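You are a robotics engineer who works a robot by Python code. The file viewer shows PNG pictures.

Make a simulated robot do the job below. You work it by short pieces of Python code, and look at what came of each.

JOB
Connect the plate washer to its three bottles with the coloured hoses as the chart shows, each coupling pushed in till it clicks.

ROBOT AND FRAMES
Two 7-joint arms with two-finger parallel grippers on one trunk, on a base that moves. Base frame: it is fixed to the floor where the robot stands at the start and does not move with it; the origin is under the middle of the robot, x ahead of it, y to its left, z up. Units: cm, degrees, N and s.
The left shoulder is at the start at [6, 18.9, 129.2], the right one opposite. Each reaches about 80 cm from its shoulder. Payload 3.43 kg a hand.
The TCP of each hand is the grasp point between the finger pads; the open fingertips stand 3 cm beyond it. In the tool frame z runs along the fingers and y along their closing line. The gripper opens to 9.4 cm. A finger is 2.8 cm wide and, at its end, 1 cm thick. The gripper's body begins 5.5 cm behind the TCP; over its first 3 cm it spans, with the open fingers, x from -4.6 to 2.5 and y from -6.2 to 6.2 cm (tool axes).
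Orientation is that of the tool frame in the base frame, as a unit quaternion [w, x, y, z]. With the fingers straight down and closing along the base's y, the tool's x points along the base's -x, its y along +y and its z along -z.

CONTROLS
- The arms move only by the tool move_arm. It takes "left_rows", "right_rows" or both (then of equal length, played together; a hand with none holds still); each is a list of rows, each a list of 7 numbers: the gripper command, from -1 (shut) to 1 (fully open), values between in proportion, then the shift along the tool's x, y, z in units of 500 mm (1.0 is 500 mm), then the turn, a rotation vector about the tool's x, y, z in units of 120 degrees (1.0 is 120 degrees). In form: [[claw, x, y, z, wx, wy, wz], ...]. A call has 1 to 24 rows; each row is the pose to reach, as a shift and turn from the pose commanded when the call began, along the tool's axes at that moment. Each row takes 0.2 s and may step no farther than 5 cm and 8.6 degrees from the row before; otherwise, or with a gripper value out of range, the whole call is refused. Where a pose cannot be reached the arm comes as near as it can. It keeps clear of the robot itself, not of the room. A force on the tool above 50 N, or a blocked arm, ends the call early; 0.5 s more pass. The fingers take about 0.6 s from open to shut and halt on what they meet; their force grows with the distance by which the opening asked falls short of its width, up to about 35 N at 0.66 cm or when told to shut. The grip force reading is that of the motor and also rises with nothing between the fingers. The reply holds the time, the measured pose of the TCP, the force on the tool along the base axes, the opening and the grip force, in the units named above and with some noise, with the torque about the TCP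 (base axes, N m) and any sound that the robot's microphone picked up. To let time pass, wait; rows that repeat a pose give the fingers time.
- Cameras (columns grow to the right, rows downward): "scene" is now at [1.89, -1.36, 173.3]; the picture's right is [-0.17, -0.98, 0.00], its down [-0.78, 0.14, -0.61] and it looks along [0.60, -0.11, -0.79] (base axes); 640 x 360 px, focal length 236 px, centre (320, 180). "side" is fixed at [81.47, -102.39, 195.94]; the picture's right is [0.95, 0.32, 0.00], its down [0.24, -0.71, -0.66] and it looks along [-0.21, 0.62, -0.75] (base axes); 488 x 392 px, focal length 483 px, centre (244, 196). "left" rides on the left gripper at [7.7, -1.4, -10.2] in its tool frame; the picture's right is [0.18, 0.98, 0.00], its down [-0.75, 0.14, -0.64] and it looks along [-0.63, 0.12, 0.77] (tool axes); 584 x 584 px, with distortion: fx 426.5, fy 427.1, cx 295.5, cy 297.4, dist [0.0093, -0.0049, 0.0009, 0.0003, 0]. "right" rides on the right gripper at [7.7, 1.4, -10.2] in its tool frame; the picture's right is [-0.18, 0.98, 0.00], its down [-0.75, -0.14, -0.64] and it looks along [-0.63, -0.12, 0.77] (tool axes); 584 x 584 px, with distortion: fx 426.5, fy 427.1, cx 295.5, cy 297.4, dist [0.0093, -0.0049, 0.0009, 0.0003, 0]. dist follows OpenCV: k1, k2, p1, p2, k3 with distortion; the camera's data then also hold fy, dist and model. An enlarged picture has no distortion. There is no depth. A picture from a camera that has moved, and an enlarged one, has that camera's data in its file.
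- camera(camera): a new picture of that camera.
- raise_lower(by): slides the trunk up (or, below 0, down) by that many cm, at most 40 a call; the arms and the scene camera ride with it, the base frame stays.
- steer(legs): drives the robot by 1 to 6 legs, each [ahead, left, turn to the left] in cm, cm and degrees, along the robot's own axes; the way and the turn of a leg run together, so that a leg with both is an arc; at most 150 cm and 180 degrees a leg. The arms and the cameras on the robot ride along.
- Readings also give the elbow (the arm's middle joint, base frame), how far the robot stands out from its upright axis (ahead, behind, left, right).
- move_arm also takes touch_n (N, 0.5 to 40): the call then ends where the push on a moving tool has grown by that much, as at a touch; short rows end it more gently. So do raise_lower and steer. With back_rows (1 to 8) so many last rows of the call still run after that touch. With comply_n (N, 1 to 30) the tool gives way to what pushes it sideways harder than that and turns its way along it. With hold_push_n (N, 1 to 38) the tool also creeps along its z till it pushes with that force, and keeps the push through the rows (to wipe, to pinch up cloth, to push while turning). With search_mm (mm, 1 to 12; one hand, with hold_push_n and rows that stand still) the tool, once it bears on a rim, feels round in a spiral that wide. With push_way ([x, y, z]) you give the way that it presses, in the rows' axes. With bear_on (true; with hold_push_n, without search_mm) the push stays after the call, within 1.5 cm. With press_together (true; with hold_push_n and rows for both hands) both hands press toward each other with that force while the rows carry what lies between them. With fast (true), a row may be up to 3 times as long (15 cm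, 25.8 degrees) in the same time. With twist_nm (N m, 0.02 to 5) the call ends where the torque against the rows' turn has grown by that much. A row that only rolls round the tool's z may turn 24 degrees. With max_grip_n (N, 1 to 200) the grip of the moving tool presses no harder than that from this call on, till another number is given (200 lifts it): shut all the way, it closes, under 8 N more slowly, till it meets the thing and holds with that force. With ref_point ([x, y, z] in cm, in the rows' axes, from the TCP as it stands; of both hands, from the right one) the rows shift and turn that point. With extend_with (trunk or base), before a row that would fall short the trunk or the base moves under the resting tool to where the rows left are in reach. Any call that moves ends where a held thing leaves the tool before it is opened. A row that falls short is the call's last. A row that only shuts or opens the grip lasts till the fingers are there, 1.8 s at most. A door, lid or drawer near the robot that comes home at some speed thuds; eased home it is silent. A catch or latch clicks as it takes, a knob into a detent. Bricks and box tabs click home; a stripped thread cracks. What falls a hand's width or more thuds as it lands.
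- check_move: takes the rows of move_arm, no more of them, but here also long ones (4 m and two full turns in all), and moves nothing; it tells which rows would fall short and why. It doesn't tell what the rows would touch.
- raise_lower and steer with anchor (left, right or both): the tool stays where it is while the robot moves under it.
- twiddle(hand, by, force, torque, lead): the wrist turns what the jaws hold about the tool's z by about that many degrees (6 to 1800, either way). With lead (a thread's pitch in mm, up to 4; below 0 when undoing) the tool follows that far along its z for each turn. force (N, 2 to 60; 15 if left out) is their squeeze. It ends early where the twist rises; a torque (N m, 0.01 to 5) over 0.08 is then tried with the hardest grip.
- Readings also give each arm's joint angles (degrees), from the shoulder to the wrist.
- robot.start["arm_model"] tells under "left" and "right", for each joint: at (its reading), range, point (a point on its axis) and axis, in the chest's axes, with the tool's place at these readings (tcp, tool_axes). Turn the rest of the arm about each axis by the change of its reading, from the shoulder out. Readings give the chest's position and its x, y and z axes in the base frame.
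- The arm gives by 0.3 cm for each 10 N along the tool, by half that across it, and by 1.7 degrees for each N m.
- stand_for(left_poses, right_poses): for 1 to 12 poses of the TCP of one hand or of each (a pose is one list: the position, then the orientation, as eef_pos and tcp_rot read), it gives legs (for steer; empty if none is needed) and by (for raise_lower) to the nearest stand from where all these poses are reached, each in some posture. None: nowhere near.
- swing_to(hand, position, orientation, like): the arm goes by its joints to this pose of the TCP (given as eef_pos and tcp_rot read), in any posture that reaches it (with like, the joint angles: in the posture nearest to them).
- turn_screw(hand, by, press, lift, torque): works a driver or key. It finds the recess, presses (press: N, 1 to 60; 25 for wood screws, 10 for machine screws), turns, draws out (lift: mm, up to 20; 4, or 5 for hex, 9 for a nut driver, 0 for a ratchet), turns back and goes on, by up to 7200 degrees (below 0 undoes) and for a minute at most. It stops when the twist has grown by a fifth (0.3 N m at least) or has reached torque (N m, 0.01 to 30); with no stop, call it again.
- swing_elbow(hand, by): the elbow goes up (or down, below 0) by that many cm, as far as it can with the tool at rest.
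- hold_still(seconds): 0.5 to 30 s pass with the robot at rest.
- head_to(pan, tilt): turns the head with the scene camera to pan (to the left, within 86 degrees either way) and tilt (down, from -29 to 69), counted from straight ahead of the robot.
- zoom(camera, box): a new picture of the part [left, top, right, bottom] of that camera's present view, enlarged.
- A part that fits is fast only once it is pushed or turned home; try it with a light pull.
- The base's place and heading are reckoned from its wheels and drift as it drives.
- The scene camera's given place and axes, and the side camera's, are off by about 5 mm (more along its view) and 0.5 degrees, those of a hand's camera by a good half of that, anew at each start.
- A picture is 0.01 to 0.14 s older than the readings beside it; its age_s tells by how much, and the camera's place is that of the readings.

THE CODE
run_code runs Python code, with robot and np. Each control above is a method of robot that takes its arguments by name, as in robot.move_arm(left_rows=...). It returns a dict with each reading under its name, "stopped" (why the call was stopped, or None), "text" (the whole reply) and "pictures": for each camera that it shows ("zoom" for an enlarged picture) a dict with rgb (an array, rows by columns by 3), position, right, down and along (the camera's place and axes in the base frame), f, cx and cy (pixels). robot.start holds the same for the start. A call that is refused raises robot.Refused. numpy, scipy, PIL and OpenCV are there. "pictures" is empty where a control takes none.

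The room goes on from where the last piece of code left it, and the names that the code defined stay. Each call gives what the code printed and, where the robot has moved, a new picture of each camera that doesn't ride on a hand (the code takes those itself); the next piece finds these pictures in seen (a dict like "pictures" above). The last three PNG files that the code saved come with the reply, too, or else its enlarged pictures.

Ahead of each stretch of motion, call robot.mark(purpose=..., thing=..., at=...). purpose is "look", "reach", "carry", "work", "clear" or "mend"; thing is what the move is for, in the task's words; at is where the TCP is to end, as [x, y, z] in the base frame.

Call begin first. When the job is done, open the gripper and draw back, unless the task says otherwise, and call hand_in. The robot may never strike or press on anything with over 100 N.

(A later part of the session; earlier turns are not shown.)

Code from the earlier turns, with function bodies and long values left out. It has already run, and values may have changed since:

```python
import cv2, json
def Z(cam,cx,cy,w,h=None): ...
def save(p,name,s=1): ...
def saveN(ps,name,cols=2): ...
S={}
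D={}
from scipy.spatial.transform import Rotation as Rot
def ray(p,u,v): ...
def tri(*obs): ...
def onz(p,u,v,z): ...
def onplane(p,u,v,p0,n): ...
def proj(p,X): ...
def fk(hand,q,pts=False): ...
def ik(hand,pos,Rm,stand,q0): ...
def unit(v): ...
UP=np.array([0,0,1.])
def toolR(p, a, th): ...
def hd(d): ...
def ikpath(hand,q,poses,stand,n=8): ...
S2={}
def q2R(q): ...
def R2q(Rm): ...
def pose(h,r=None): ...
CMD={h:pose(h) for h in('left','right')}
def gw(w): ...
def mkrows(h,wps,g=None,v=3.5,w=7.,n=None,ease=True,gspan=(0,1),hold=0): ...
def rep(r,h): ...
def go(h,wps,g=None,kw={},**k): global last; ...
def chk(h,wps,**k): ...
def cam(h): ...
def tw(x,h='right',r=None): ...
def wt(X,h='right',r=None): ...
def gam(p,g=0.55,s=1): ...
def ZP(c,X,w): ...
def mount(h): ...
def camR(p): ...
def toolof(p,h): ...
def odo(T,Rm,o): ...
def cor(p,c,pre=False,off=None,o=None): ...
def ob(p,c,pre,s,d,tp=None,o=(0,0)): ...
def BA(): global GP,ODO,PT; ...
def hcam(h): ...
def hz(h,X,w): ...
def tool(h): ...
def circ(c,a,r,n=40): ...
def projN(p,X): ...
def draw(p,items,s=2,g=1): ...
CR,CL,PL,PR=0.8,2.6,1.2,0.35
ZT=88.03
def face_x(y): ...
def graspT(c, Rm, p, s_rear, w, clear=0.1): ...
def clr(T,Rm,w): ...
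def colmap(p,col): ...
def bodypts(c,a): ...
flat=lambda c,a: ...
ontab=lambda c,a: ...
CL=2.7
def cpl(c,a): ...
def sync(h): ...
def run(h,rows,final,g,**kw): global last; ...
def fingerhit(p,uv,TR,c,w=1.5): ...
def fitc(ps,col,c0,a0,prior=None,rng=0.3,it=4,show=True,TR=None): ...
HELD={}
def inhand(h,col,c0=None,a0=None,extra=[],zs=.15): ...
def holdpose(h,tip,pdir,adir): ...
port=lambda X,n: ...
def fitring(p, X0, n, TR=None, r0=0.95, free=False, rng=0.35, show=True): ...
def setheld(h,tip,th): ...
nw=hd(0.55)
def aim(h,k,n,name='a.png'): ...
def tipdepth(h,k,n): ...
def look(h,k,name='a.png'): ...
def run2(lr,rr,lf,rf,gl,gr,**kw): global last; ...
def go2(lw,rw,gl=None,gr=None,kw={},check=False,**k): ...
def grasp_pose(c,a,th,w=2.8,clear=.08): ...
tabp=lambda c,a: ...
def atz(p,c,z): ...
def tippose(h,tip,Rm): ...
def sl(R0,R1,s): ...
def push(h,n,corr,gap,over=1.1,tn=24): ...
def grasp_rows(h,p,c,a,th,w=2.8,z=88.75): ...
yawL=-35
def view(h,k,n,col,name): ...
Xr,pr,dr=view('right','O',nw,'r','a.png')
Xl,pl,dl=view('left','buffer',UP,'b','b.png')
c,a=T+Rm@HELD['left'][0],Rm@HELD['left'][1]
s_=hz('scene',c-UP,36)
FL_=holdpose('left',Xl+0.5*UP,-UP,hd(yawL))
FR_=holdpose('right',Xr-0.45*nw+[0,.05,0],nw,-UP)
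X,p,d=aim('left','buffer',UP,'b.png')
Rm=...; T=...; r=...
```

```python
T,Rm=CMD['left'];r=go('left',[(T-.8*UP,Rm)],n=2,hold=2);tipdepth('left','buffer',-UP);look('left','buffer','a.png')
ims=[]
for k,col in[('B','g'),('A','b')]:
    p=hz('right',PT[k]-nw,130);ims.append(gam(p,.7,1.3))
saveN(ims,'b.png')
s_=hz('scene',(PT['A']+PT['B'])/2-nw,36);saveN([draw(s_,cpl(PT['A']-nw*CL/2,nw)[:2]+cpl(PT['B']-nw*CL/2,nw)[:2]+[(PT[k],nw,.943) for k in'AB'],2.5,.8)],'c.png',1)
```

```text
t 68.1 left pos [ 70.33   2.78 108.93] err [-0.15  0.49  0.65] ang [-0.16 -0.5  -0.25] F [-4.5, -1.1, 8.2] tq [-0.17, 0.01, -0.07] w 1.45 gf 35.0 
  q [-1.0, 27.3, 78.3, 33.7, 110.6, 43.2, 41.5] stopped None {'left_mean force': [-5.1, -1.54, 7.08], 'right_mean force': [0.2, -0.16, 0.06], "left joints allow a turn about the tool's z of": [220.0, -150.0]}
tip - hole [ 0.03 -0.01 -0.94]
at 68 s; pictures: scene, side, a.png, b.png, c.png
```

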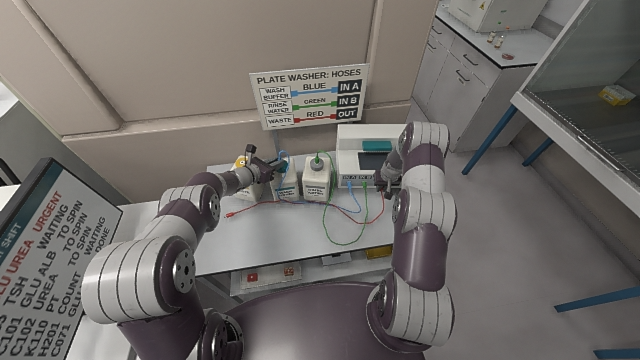

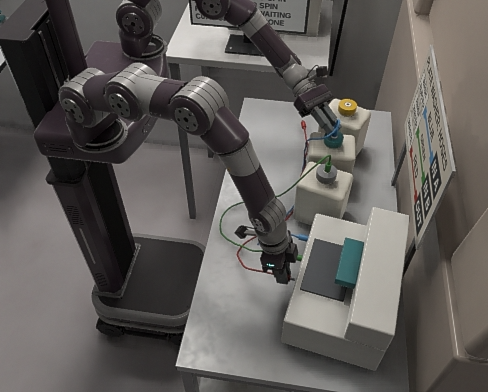

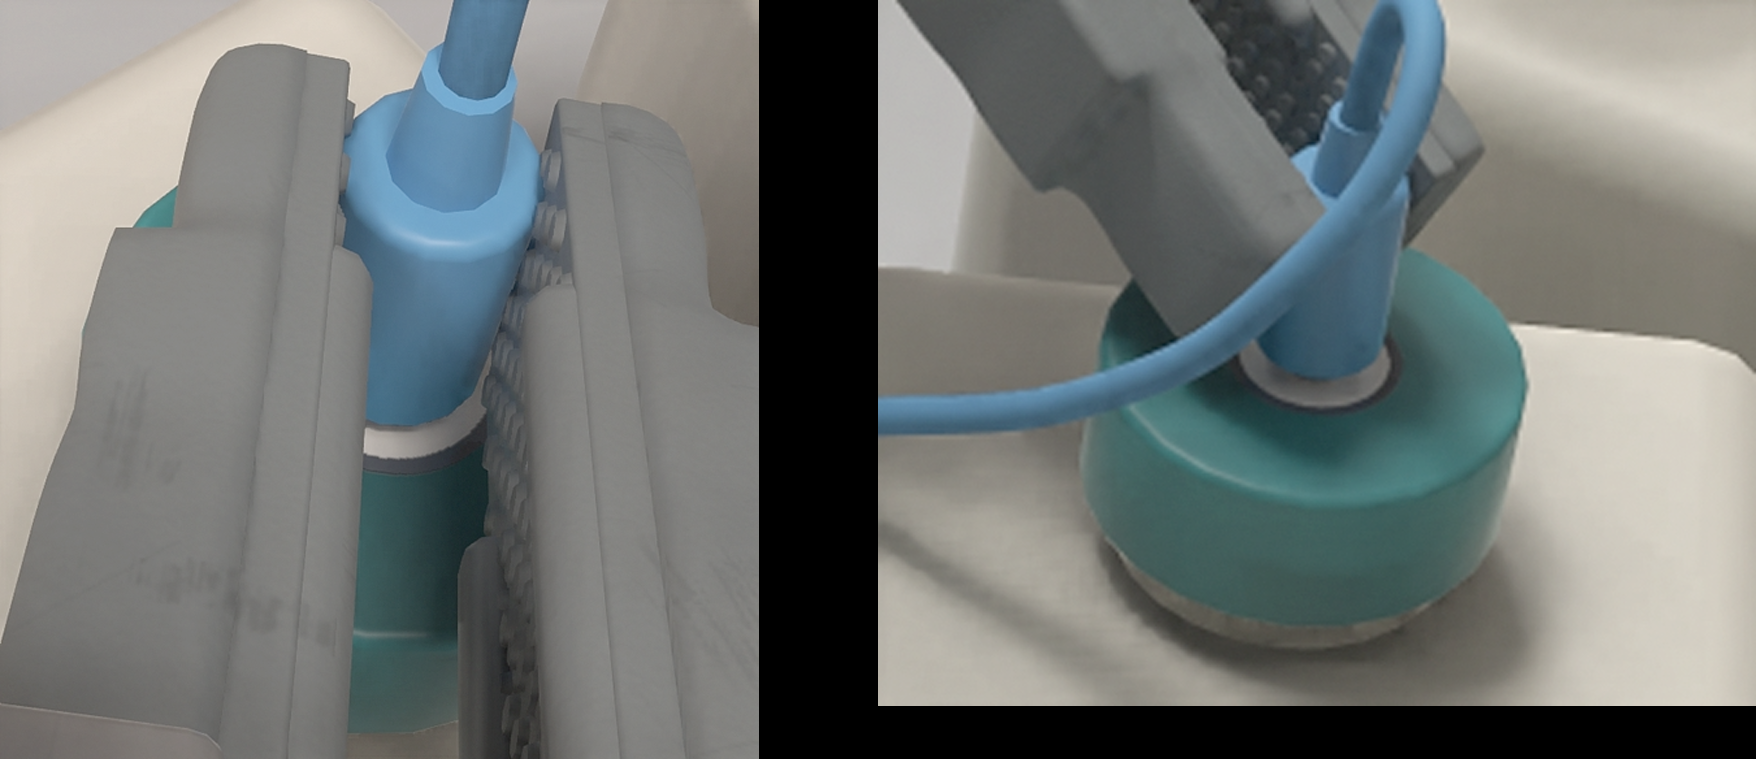

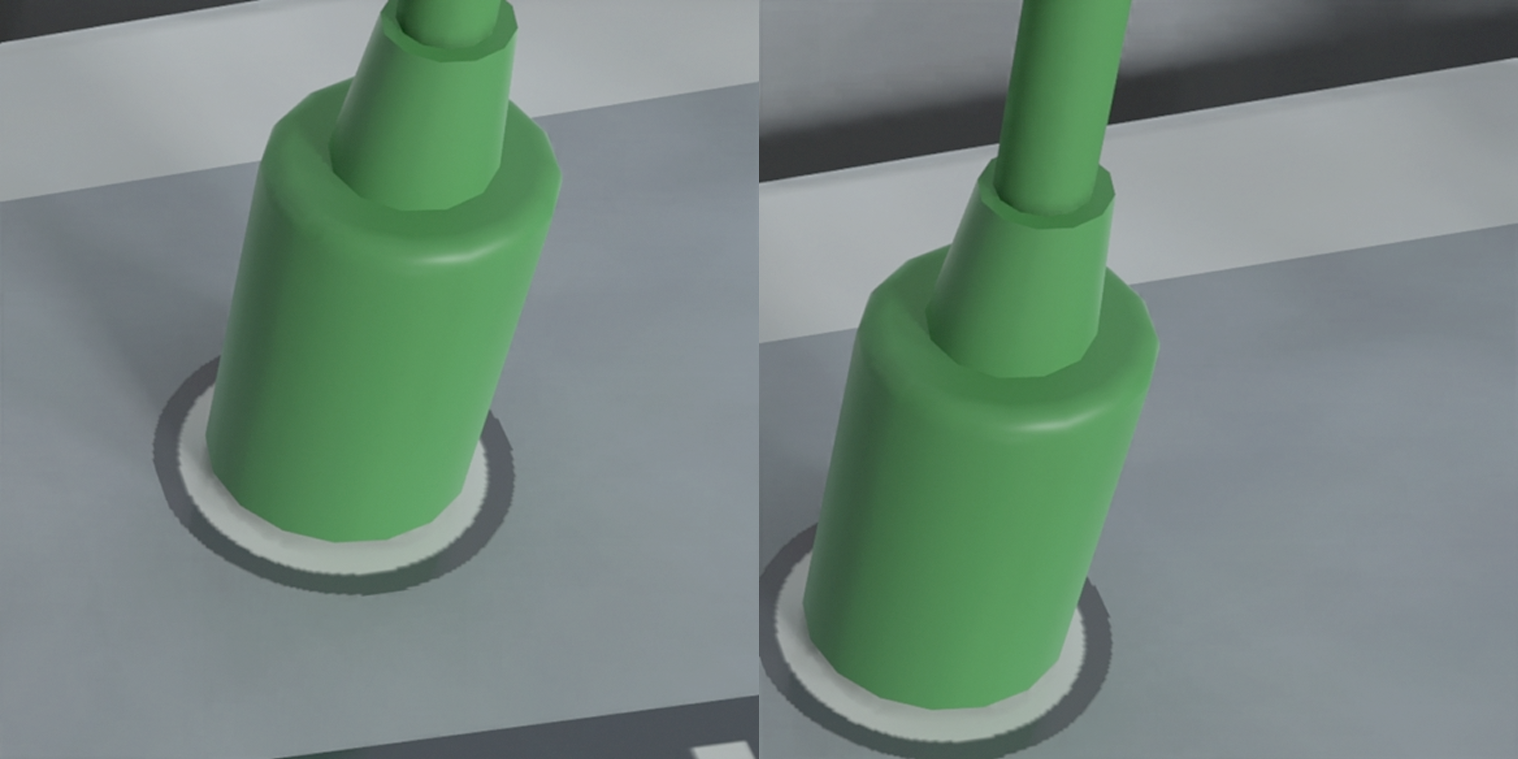

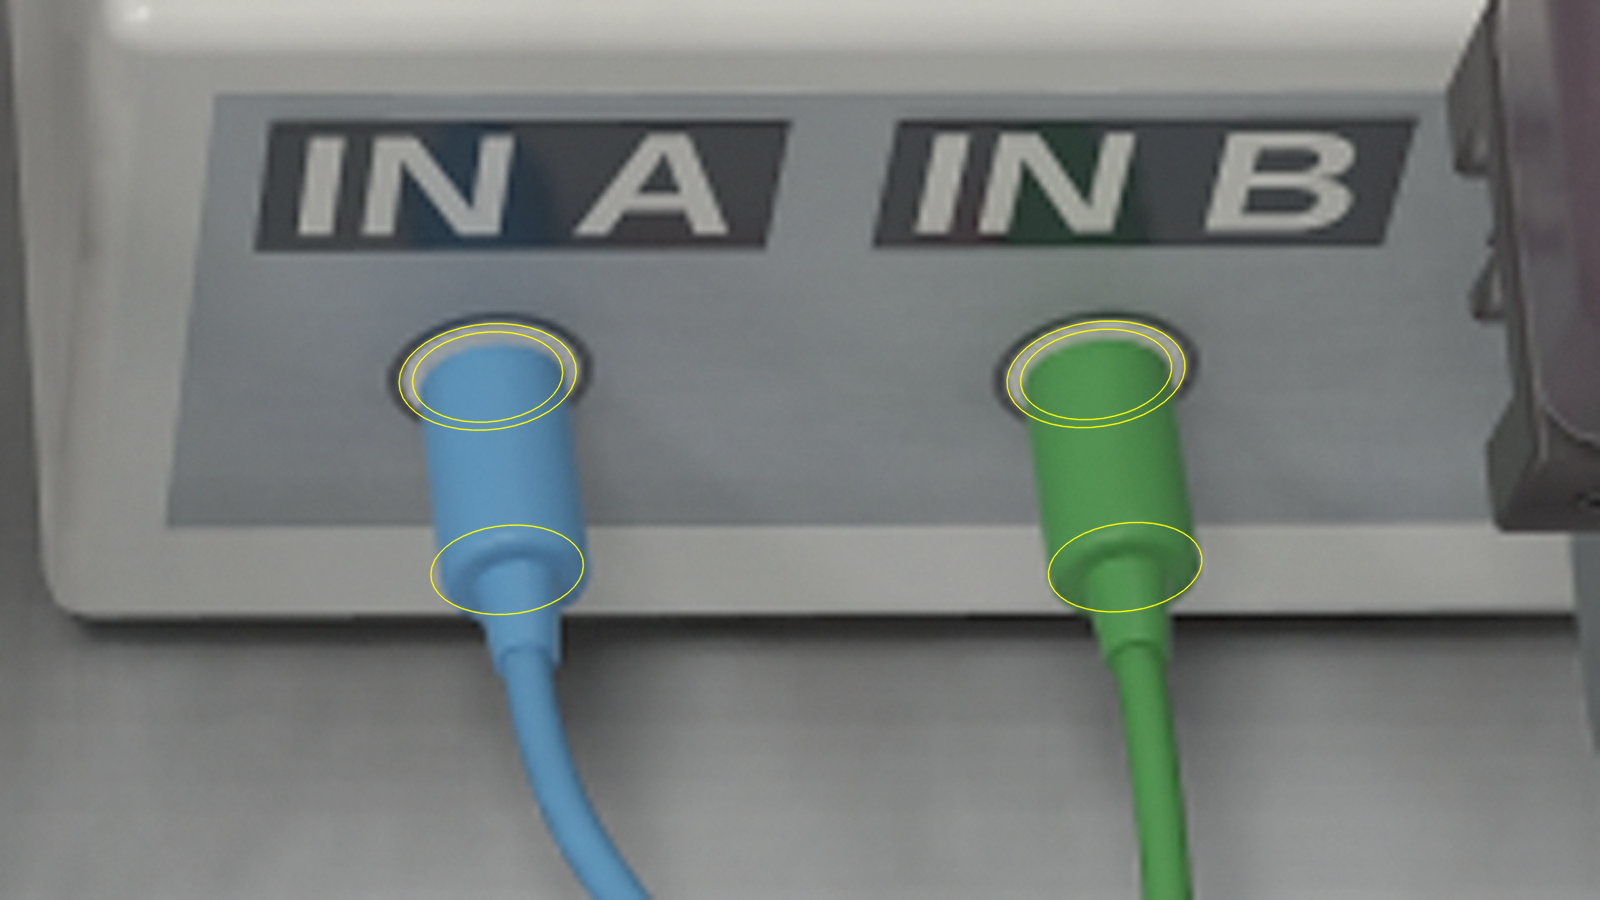

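```python
T,Rm=CMD['left'];r=go('left',[(T-.6*UP+[-.12,-.03,0],Rm)],n=3,hold=2);tipdepth('left','buffer',-UP);look('left','buffer','a.png')
def gap(h,k,col,n,w=130):
    p=hz(h,PT[k]-n,w);X,r=fitring(p,PT[k],n,r0=.943,rng=.25)
    c,a=fitc([p],col,X-n*(CL/2+.05),n,lambda c,a:list(np.cross(c+a*CL/2-X,n)/.01))
    print(k,'gap %.2f'%((X-c)@n-CL/2));return draw(p,cpl(c,a)[:2]+[(X,n,r)],1.3,.7)
saveN([gap('right','B','g',nw)],'b.png',1)
```

```text
t 69.2 left pos [ 70.32   2.68 108.56] err [-0.04  0.42  0.88] ang [-0.4  -0.92 -0.34] F [-4.1, -1.8, 12.3] tq [-0.23, -0.04, -0.1] w 1.45 gf 34.7 
  q [-0.9, 28.2, 78.4, 33.0, 111.1, 43.6, 40.8] stopped None {'left_mean force': [-4.72, -1.77, 11.59], 'right_mean force': [0.44, -0.08, -1.17], "left joints allow a turn about the tool's z of": [220.0, -150.0]}
tip - hole [ 0.06 -0.01 -1.24]
ring [ 73.32 -32.84  93.57] r 0.943 n 56 med 0.002
fit [ 71.8  -32.87  93.62] [ 1.    0.03 -0.04] yaw 1.5 pitch -2.5 n [108] rms 0.27
B gap 0.17
at 69 s; pictures: scene, side, a.png, b.png
```

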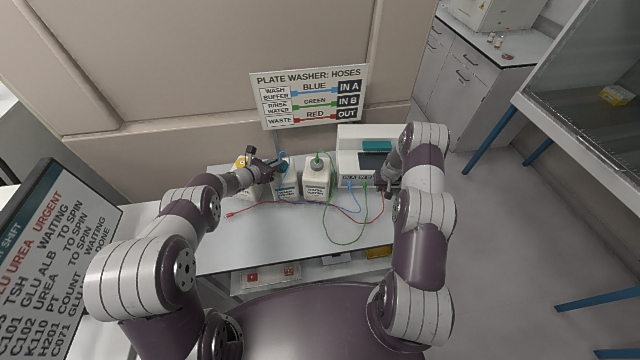

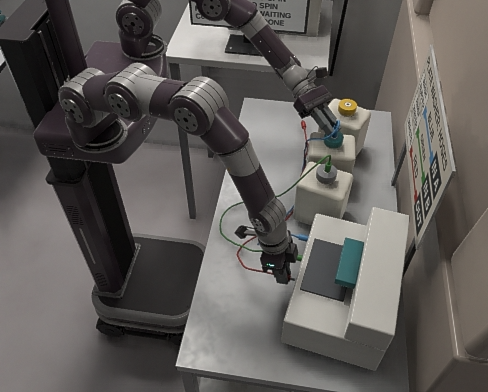

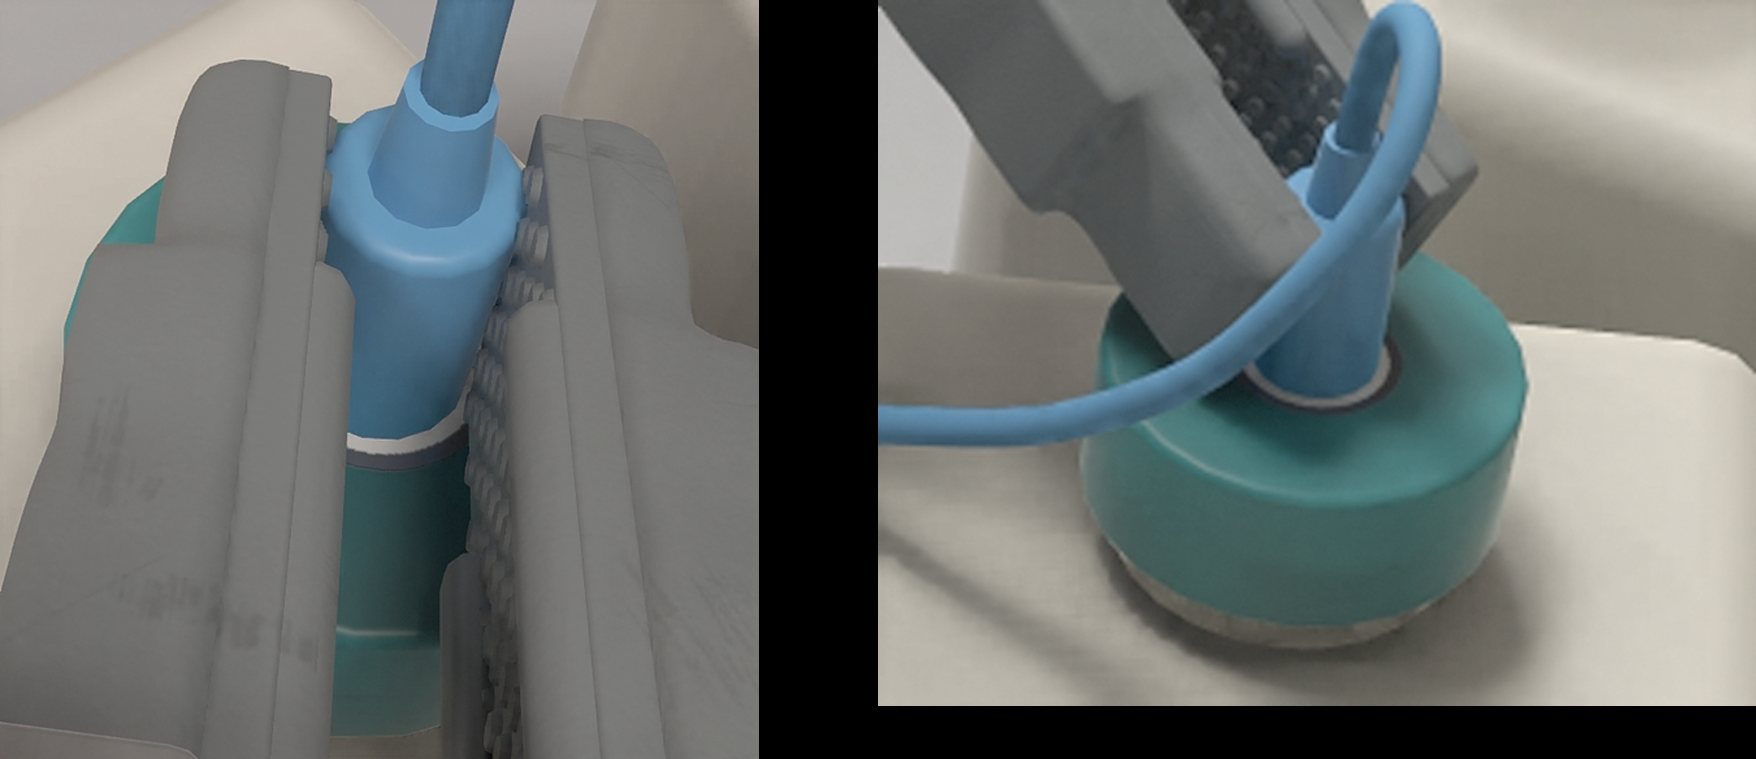

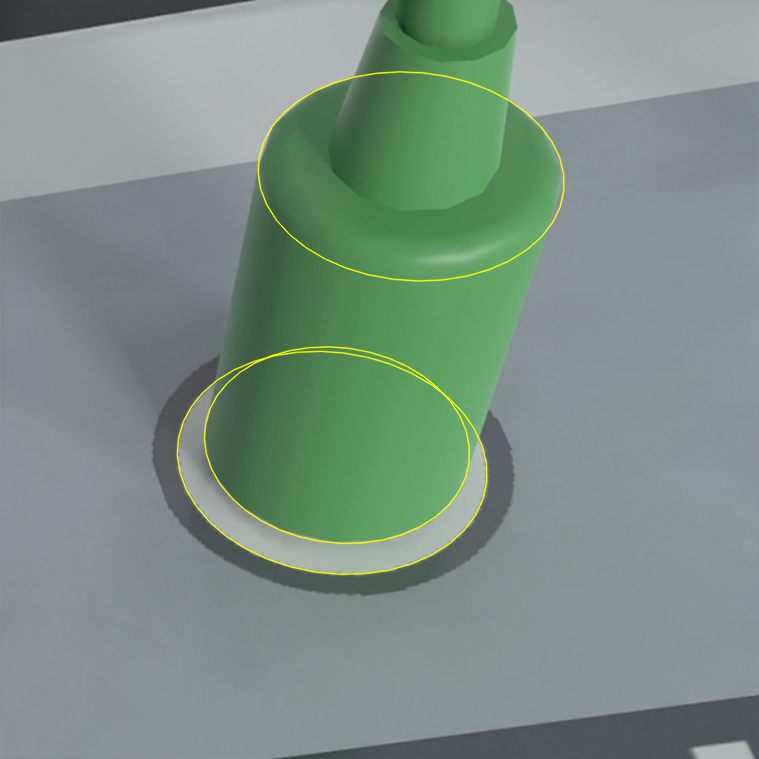

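```python
T,Rm=CMD['left']
robot.mark(purpose='mend',thing='blue hose coupling in the wash buffer bottle',at=pose('left')[0].tolist())
r=go('left',[(T+2.35*UP,Rm)],n=7);tipdepth('left','buffer',-UP)
X,p,d=aim('left','buffer',UP,'a.png')
```

```text
t 71.1 left pos [ 70.2    2.69 110.09] err [-0.16  0.43  0.06] ang [ 0.14 -0.09  0.14] F [-0.3, 0.5, 0.8] tq [0.0, 0.0, 0.01] w 1.45 gf 35.6 
  q [-1.2, 23.4, 79.1, 36.2, 109.9, 42.3, 42.5] stopped None {"left joints allow a turn about the tool's z of": [230.0, -150.0], 'heard': 'pop'}
tip - hole [-0.14 -0.02  0.18]
ring [ 72.47   1.04 106.02] r 0.943 n 17 med 0.004
tip-hole (hand cam) [-0.11 -0.03  0.21]  by readings [-0.2   0.09  0.16]
at 71 s; pictures: scene, side, a.png
```

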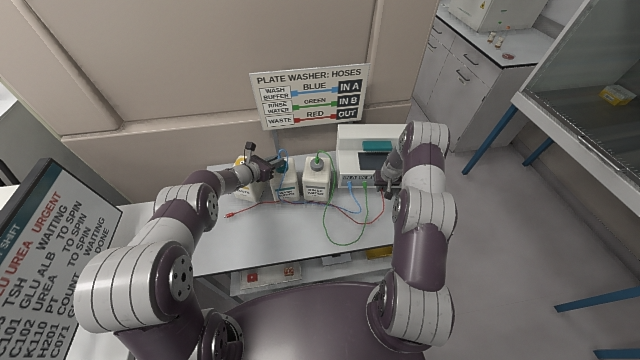

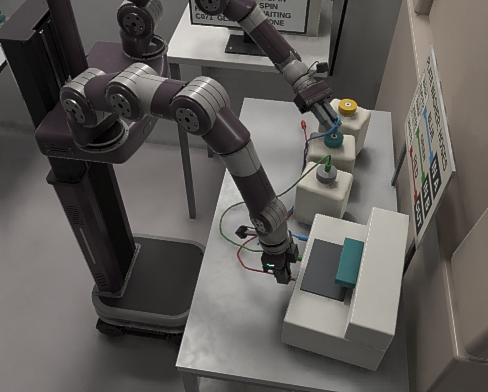

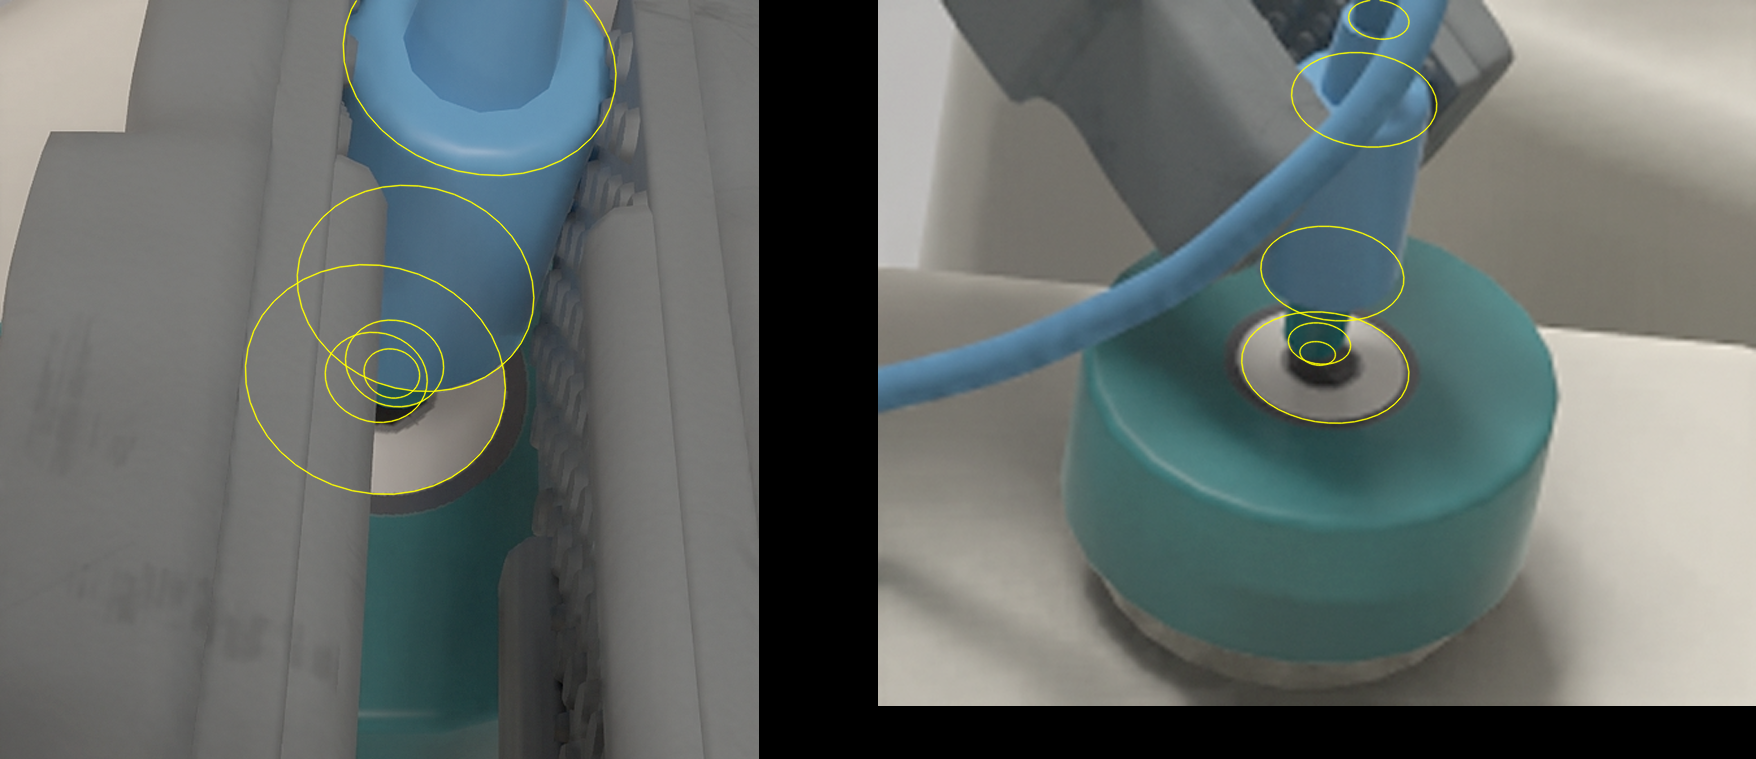

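```python
r=push('left',-UP,[0.08,.02,0],0.21,over=0.9);tipdepth('left','buffer',-UP)
if r.get('heard')=='snap' and not r['stopped']:
    T,Rm=CMD['left'];r=go('left',[(T+(r['left_ft_force'][2]+3)/22*UP,Rm)],n=3,hold=2);tipdepth('left','buffer',-UP)
look('left','buffer','a.png')
s_=hz('scene',[59,22,89],60);crL=onz(hcam('scene'),229.5,215,88.88)
crL,arL=fitc([s_],'r',crL,hd(115),lambda c,a:[(a[2]-.04)/.03,(c[2]-88.88)/.02],rng=.7,it=6)
saveN([draw(s_,cpl(crL,arL),1.5),gam(hz('scene',[62,-8,92],190),.8,1.5)],'b.png')
```

```text
t 73.7 left pos [ 70.35   2.68 108.61] err [-0.09  0.4   0.89] ang [-0.28 -0.99 -0.09] F [-1.5, 0.5, 16.3] tq [-0.23, -0.19, 0.0] w 1.45 gf 35.2 
  q [-1.1, 28.1, 78.5, 33.1, 111.7, 43.5, 40.3] stopped None {"left joints allow a turn about the tool's z of": [90.0, -150.0], 'heard': 'snap'}
tip - hole [ 0.15 -0.04 -1.29]
t 74.8 left pos [ 70.4    2.65 108.65] err [-0.04  0.37  0.05] ang [ 0.09 -0.14 -0.04] F [1.9, 1.2, -0.2] tq [0.01, -0.06, 0.03] w 1.45 gf 35.8 
  q [-1.3, 26.7, 78.7, 34.3, 111.1, 42.7, 40.9] stopped None {'left_mean force': [0.55, 0.37, 0.5], 'right_mean force': [-0.26, -0.06, -0.46], "left joints allow a turn about the tool's z of": [220.0, -150.0]}
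tip - hole [ 0.06 -0.1  -1.3 ]
fit [59.91 23.09 88.88] [-0.43  0.9   0.05] yaw 115.6 pitch 3.0 n [109] rms 0.58
at 75 s; pictures: scene, side, a.png, b.png
```

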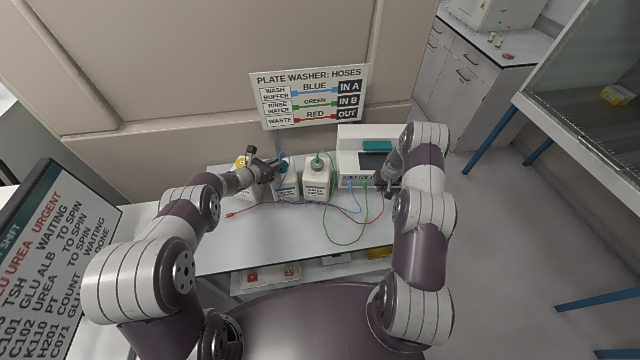

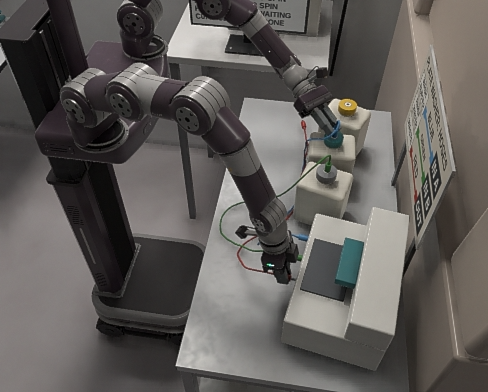

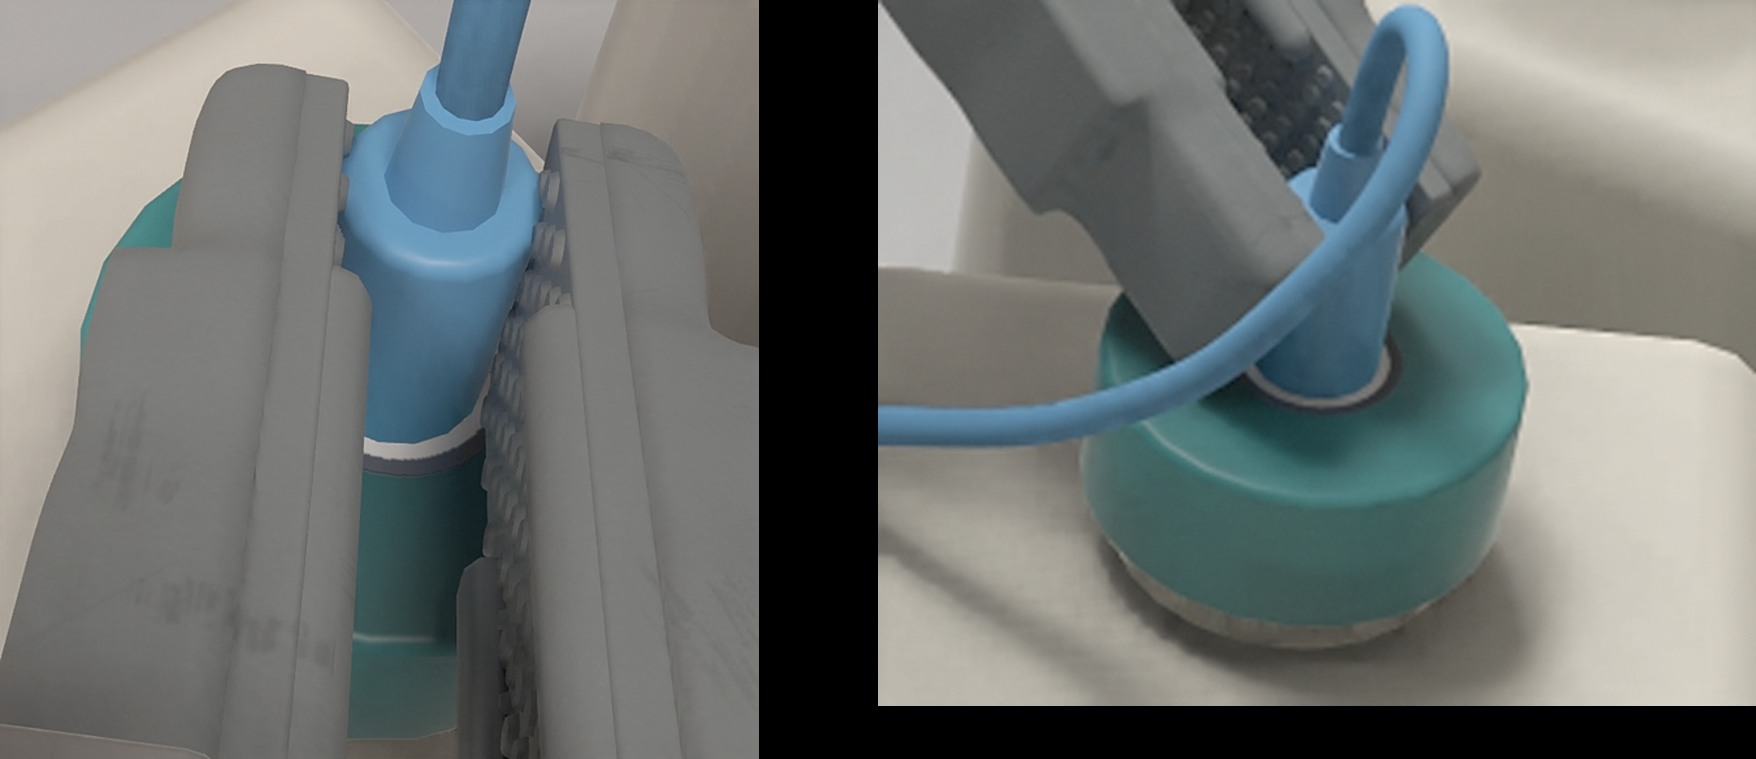

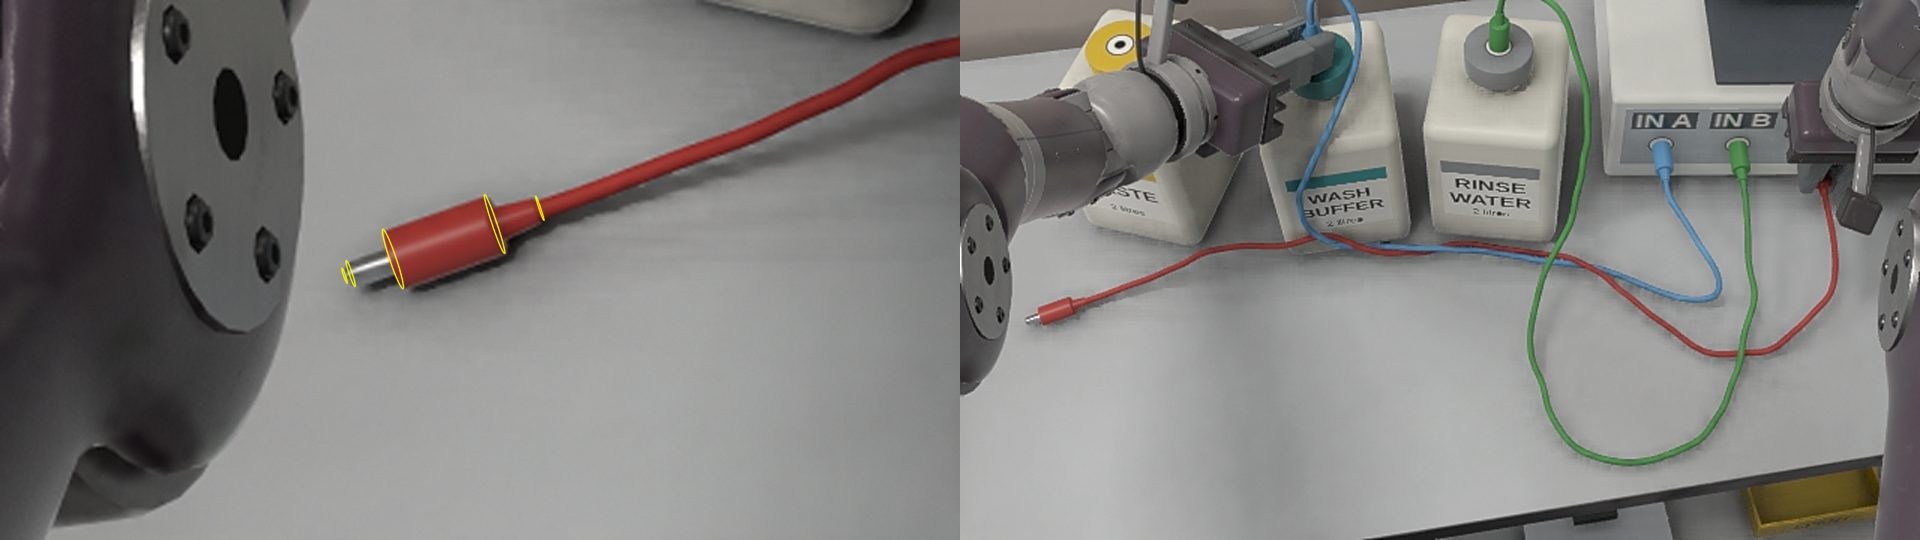

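```python
Sc=cor(S2['caps'],'scene');Dc=cor(D['caps'],'side');Sm=cor(S['m1'],'scene',True)
print('bottom',onz(Sm,90,106,88.2),onz(Sm,262,113,88.2),onz(Sm,405,102,88.2),onz(Sm,572,55,88.2))
print('top',tri((Sc,58,243),(Dc,181,88)),tri((Sc,183,272),(Dc,343,148)),tri((Sc,228,153),(Dc,402,68)))
for uv in[(56,246),(184,275),(229,155),(122,137),(274,283),(408,266)]:print(onz(Sc,*uv,102.8))
def box(x0,x1,y0,y1,z0,z1,n=5):return np.array([[x,y,z] for x in np.linspace(x0,x1,n) for y in np.linspace(y0,y1,n) for z in np.linspace(z0,z1,n)])
def handpts(h,w):
    c,Rc=mount(h)
    return dict(body=box(-2.5,2.5,-4.9,4.9,-11,-5.5),box=box(-4.6,-2.5,-1.9,1.9,-11,-6),cam=c+box(-1.5,1.5,-1.5,1.5,-3,.2)@Rc.T,fing=box(-1.4,1.4,-w/2-1.6,w/2+1.6,-5.5,3),wrist=np.concatenate([circ([0,0,z],UP,4.2) for z in(-12,-15,-18,-21)]))
```

```text
bottom [68.7  22.51 88.2 ] [66.52 12.98 88.2 ] [65.89  5.01 88.2 ] [67.57 -4.69 88.2 ]
top (array([ 67.24,  20.19, 100.35]), [3.3, 3.3]) (array([75.89, 17.35, 93.45]), [3.03, 3.03]) (array([ 78.71,  11.28, 105.92]), [2.95, 2.95])
[ 68.25  22.1  102.8 ]
[ 65.46  11.56 102.8 ]
[ 77.95  10.04 102.8 ]
[ 79.97  19.4  102.8 ]
[ 64.73   4.54 102.8 ]
[ 66.4  -5.6 102.8]
at 75 s; pictures: none, as the robot has not moved
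```

```python
BOT=[np.array([(68.1,23.2),(65.3,11.9),(78,9),(80.6,20.2)],np.float32),np.array([(64.7,5.6),(66.5,-5.9),(80,-3.7),(78.2,7.8)],np.float32)]
def bclr(h,F,w):
    out={}
    for k,X in handpts(h,w).items():
        Y=F[0]+X@F[1].T;m=99
        for y in Y:
            for B in BOT:
                d=-cv2.pointPolygonTest(B,(float(y[0]),float(y[1])),True);m=min(m,np.hypot(max(d,0),max(y[2]-103.4,0)) if d>0 or y[2]>103.4 else d)
            for kk,rr,zz in[('waste',2.8,106),('buffer',2.8,106),('buffer',1,112)]:
                m=min(m,np.hypot(max(np.linalg.norm(y[:2]-PT[kk][:2])-rr,0),max(y[2]-zz,0)))
        out[k]=round(float(m),1)
    return out
for yw in(105,100,96,92):
    F=grasp_pose(crL,hd(yw),25,3.4);print(yw,bclr('left',F,3.4),ik('left',*F,(11.08,-12.61,10.07,129.17),np.array([8,53,54,38,-44,37,114.])))
```

```text
105 {'body': -0.5, 'box': 4.4, 'cam': -0.3, 'fing': 2.5, 'wrist': 0.4} (array([ -2.87,  65.89,  41.45,  30.43, -32.71,  50.8 , 120.69]), np.float64(0.0008748497305114809))
100 {'body': 0.0, 'box': 4.6, 'cam': 0.6, 'fing': 2.8, 'wrist': 0.9} (array([ -2.97,  63.24,  44.25,  32.04, -34.9 ,  47.54, 118.42]), np.float64(0.0006650504737590589))
96 {'body': 0.4, 'box': 4.8, 'cam': 1.5, 'fing': 3.1, 'wrist': 1.4} (array([ -2.98,  61.22,  46.35,  33.33, -36.74,  44.94, 116.66]), np.float64(0.0005169457902648262))
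92 {'body': 0.9, 'box': 5.0, 'cam': 1.9, 'fing': 3.3, 'wrist': 1.9} (array([ -2.93,  59.29,  48.32,  34.61, -38.67,  42.35, 114.94]), np.float64(0.0003831749229560427))
at 75 s; pictures: none, as the robot has not moved
```

```python
def gpose(c,yw,th,ph,w,clear):
    p=hd(yw);a=-UP*np.cos(np.radians(ph))+hd(yw-90)*np.sin(np.radians(ph));Rm=toolR(p,a,th)
    return graspT([c[0],c[1],ZT+CR],Rm,p,0.98-2.8*np.cos(np.radians(th)),w,clear)[0],Rm
TL_,RL_=gpose(crL,95,20,2.5,3.1,0.02);print(bclr('left',(TL_,RL_),3.1))
T,Rm=CMD['left']
robot.mark(purpose='work',thing='blue hose coupling in the wash buffer bottle',at=T.tolist())
r=go('left',[(T+.15*UP,Rm)],n=1,hold=2);tipdepth('left','buffer',-UP)
robot.mark(purpose='clear',thing='blue hose coupling in the wash buffer bottle',at=(T-4*Rm[:,2]).tolist())
go('left',[(T+.1*UP,Rm)],g=gw(3.1),n=1)
sync('left');T,Rm=CMD['left']
lw=[(T-4*Rm[:,2],Rm),(np.array([59.5,13,109]),sl(Rm,RL_,.4)),(np.array([57.5,21.5,101]),sl(Rm,RL_,.92)),(TL_+[-.5,0,3.2],RL_)]
rows=mkrows('left',lw)
m=[min(bclr('left',(T+Rm@np.array(x[1:4])*50,Rm@Rot.from_rotvec(np.array(x[4:])*120,degrees=True).as_matrix()),3.1).items(),key=lambda t:t[1]) for x in rows];print(m)
t=robot.check_move(left_rows=rows)['text'];print(t)
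if t.startswith('every') and min(x[1] for x in m[3:])>1.2:
    robot.mark(purpose='reach',thing='red hose coupling (bottle end)',at=TL_.tolist())
    go('left',lw)
    X,p,d=aim('right','O',nw,'a.png')
saveN([gam(hz('side',PT['buffer']+2*UP,40),.7,1.5),gam(hz('side',[62,17,97],80),.7,1.5)],'b.png')
saveN([cam('left'),gam(hz('scene',[62,15,97],90),.7,1.6)],'c.png')
```

```text
{'body': 1.4, 'box': 5.8, 'cam': 1.8, 'fing': 3.8, 'wrist': 2.5}
t 75.5 left pos [ 70.43   2.65 108.66] err [-0.01  0.37 -0.09] ang [ 0.18  0.26 -0.19] F [-0.9, -1.6, -5.9] tq [0.04, 0.14, -0.03] w 1.45 gf 35.2 
  q [-1.2, 26.7, 78.3, 34.7, 110.5, 42.5, 41.5] stopped None {'left_mean force': [-0.02, -0.71, -5.38], 'right_mean force': [0.23, -0.06, -0.24], "left joints allow a turn about the tool's z of": [220.0, -150.0]}
tip - hole [ 0.08 -0.07 -1.28]
t 77.3 left pos [ 70.37   2.77 108.81] err [-0.07  0.49  0.11] ang [ 0.21 -0.18 -0.23] F [0.1, 0.5, 0.0] tq [-0.01, 0.01, -0.02] w 3.14 gf 0.1 
  q [-1.1, 26.8, 78.2, 34.5, 110.5, 42.7, 41.3] stopped None {"left joints allow a turn about the tool's z of": [230.0, -150.0]}
[('fing', 0.0), ('fing', 1.3), ('fing', 2.9), ('fing', 4.7), ('fing', 5.1), ('fing', 5.1), ('fing', 4.5), ('fing', 4.3), ('fing', 4.3), ('fing', 4.0), ('fing', 3.8), ('fing', 4.0), ('fing', 4.5), ('fing', 5.1), ('fing', 5.7), ('body', 5.7), ('body', 4.9), ('cam', 3.7), ('cam', 2.7), ('body', 1.9)]
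every row is in reach
t 81.8 left pos [59.1  21.98 94.35] err [-0.32  0.26 -0.3 ] ang [-0.4   0.28  0.03] F [-0.4, 0.6, 0.2] tq [0.01, -0.01, 0.04] w 3.14 gf 0.0 
  q [0.0, 49.4, 47.4, 47.7, -34.0, 36.2, 113.3] stopped None {"left joints allow a turn about the tool's z of": [290.0, -60.0]}
ring [ 73.38 -39.4   93.6 ] r 0.943 n 32 med 0.001
tip-hole (hand cam) [-0.32 -0.06 -0.04]  by readings [-0.19 -0.06  0.02]
at 82 s; pictures: scene, side, a.png, b.png
```

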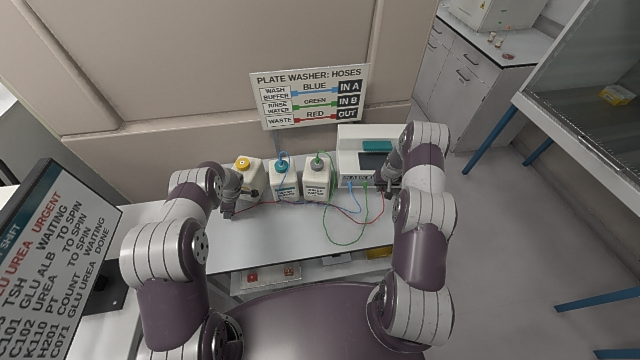

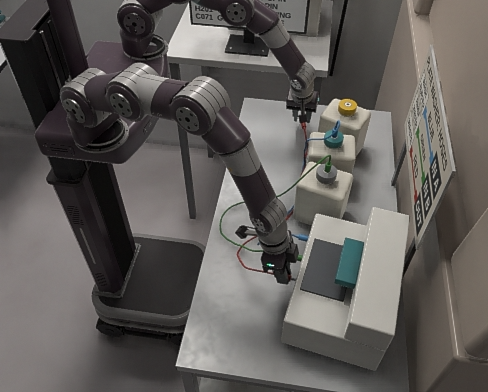

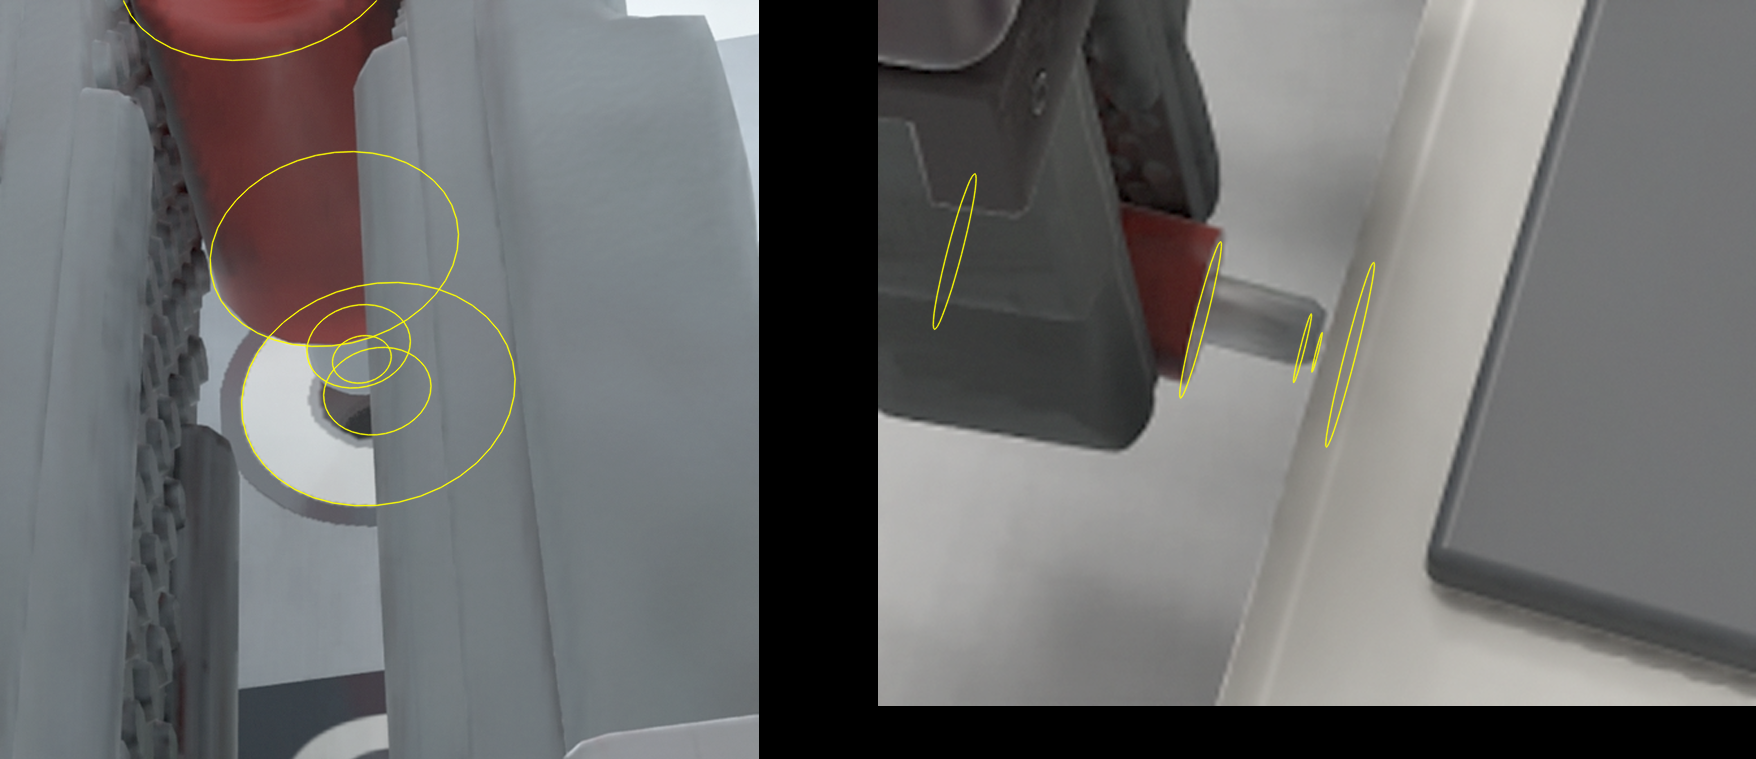

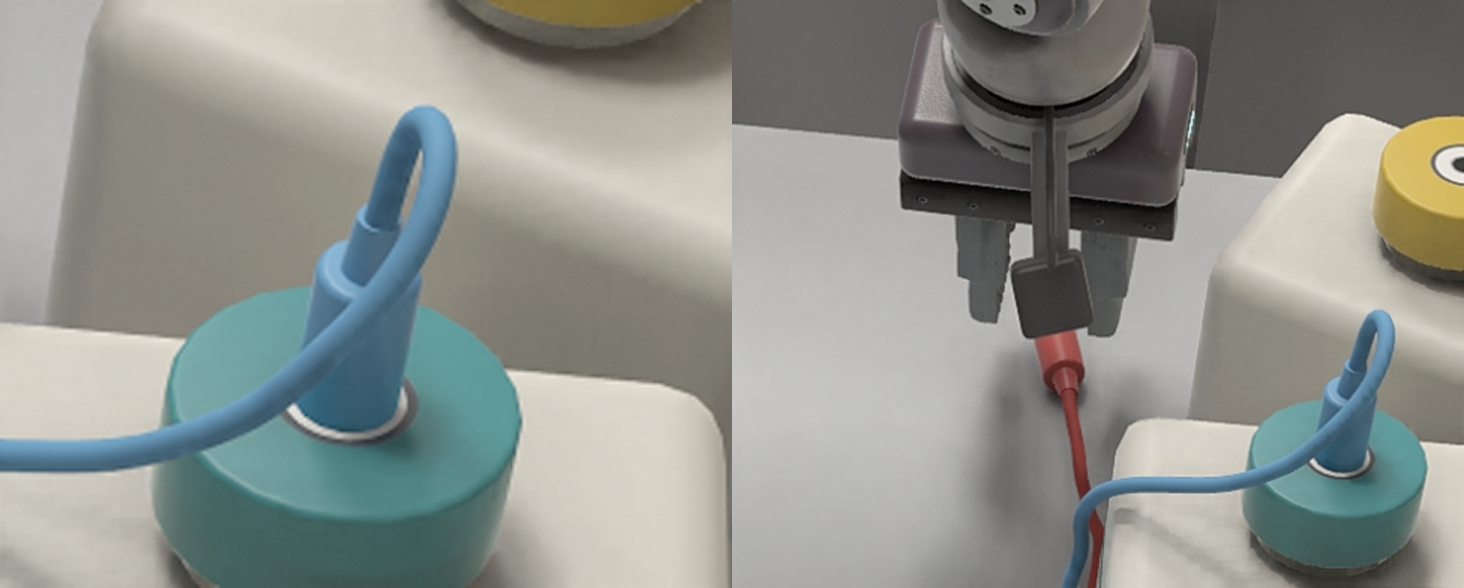

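```python
robot.mark(purpose='work',thing='red hose coupling into OUT',at=holdpose('right',PT['O']+1.2*nw,nw,-UP)[0].tolist())
r=push('right',nw,[0,.05,.02],0.31,over=1.05);tipdepth('right','O',nw);look('right','O','a.png')
if r.get('heard')=='snap' and not r['stopped']:
    T,Rm=CMD['right'];r=go('right',[(T-1.2*nw+[0,0,-.08],Rm)],n=3,hold=2);tipdepth('right','O',nw);look('right','O','b.png')
pl=hz('left',crL,240);crL2,arL2=fitc([pl],'r',crL,arL,tabp,rng=.5,it=5);saveN([draw(pl,cpl(crL2,arL2),1.3)],'c.png',1)
```

```text
t 84.4 right pos [ 71.38 -39.23  96.01] err [-0.68  0.   -0.03] ang [ 0.06  1.36 -0.08] F [-16.9, -4.8, -0.2] tq [-0.14, 0.46, -0.11] w 1.45 gf 35.1 
  q [20.9, 68.2, 0.9, 78.7, 6.3, 21.3, -16.9] stopped None {"right joints allow a turn about the tool's z of": [190.0, -150.0], 'heard': 'snap'}
tip - hole [ 1.36  0.   -0.14]
t 85.5 right pos [ 71.29 -39.24  96.11] err [0.43 0.   0.15] ang [-0.05 -0.02 -0.09] F [2.8, -0.2, -3.0] tq [-0.01, 0.07, -0.03] w 1.45 gf 35.0 
  q [21.2, 66.4, 2.2, 81.4, 8.5, 17.7, -19.4] stopped None {'left_mean force': [-0.12, -0.15, -0.12], 'right_mean force': [2.41, -1.41, -2.66], "right joints allow a turn about the tool's z of": [190.0, -150.0]}
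tip - hole [ 1.31 -0.04 -0.01]
fit [59.85 23.34 88.53] [-0.39  0.92  0.03] yaw 113.0 pitch 1.4 n [110] rms 0.36
at 86 s; pictures: scene, side, a.png, b.png, c.png
```

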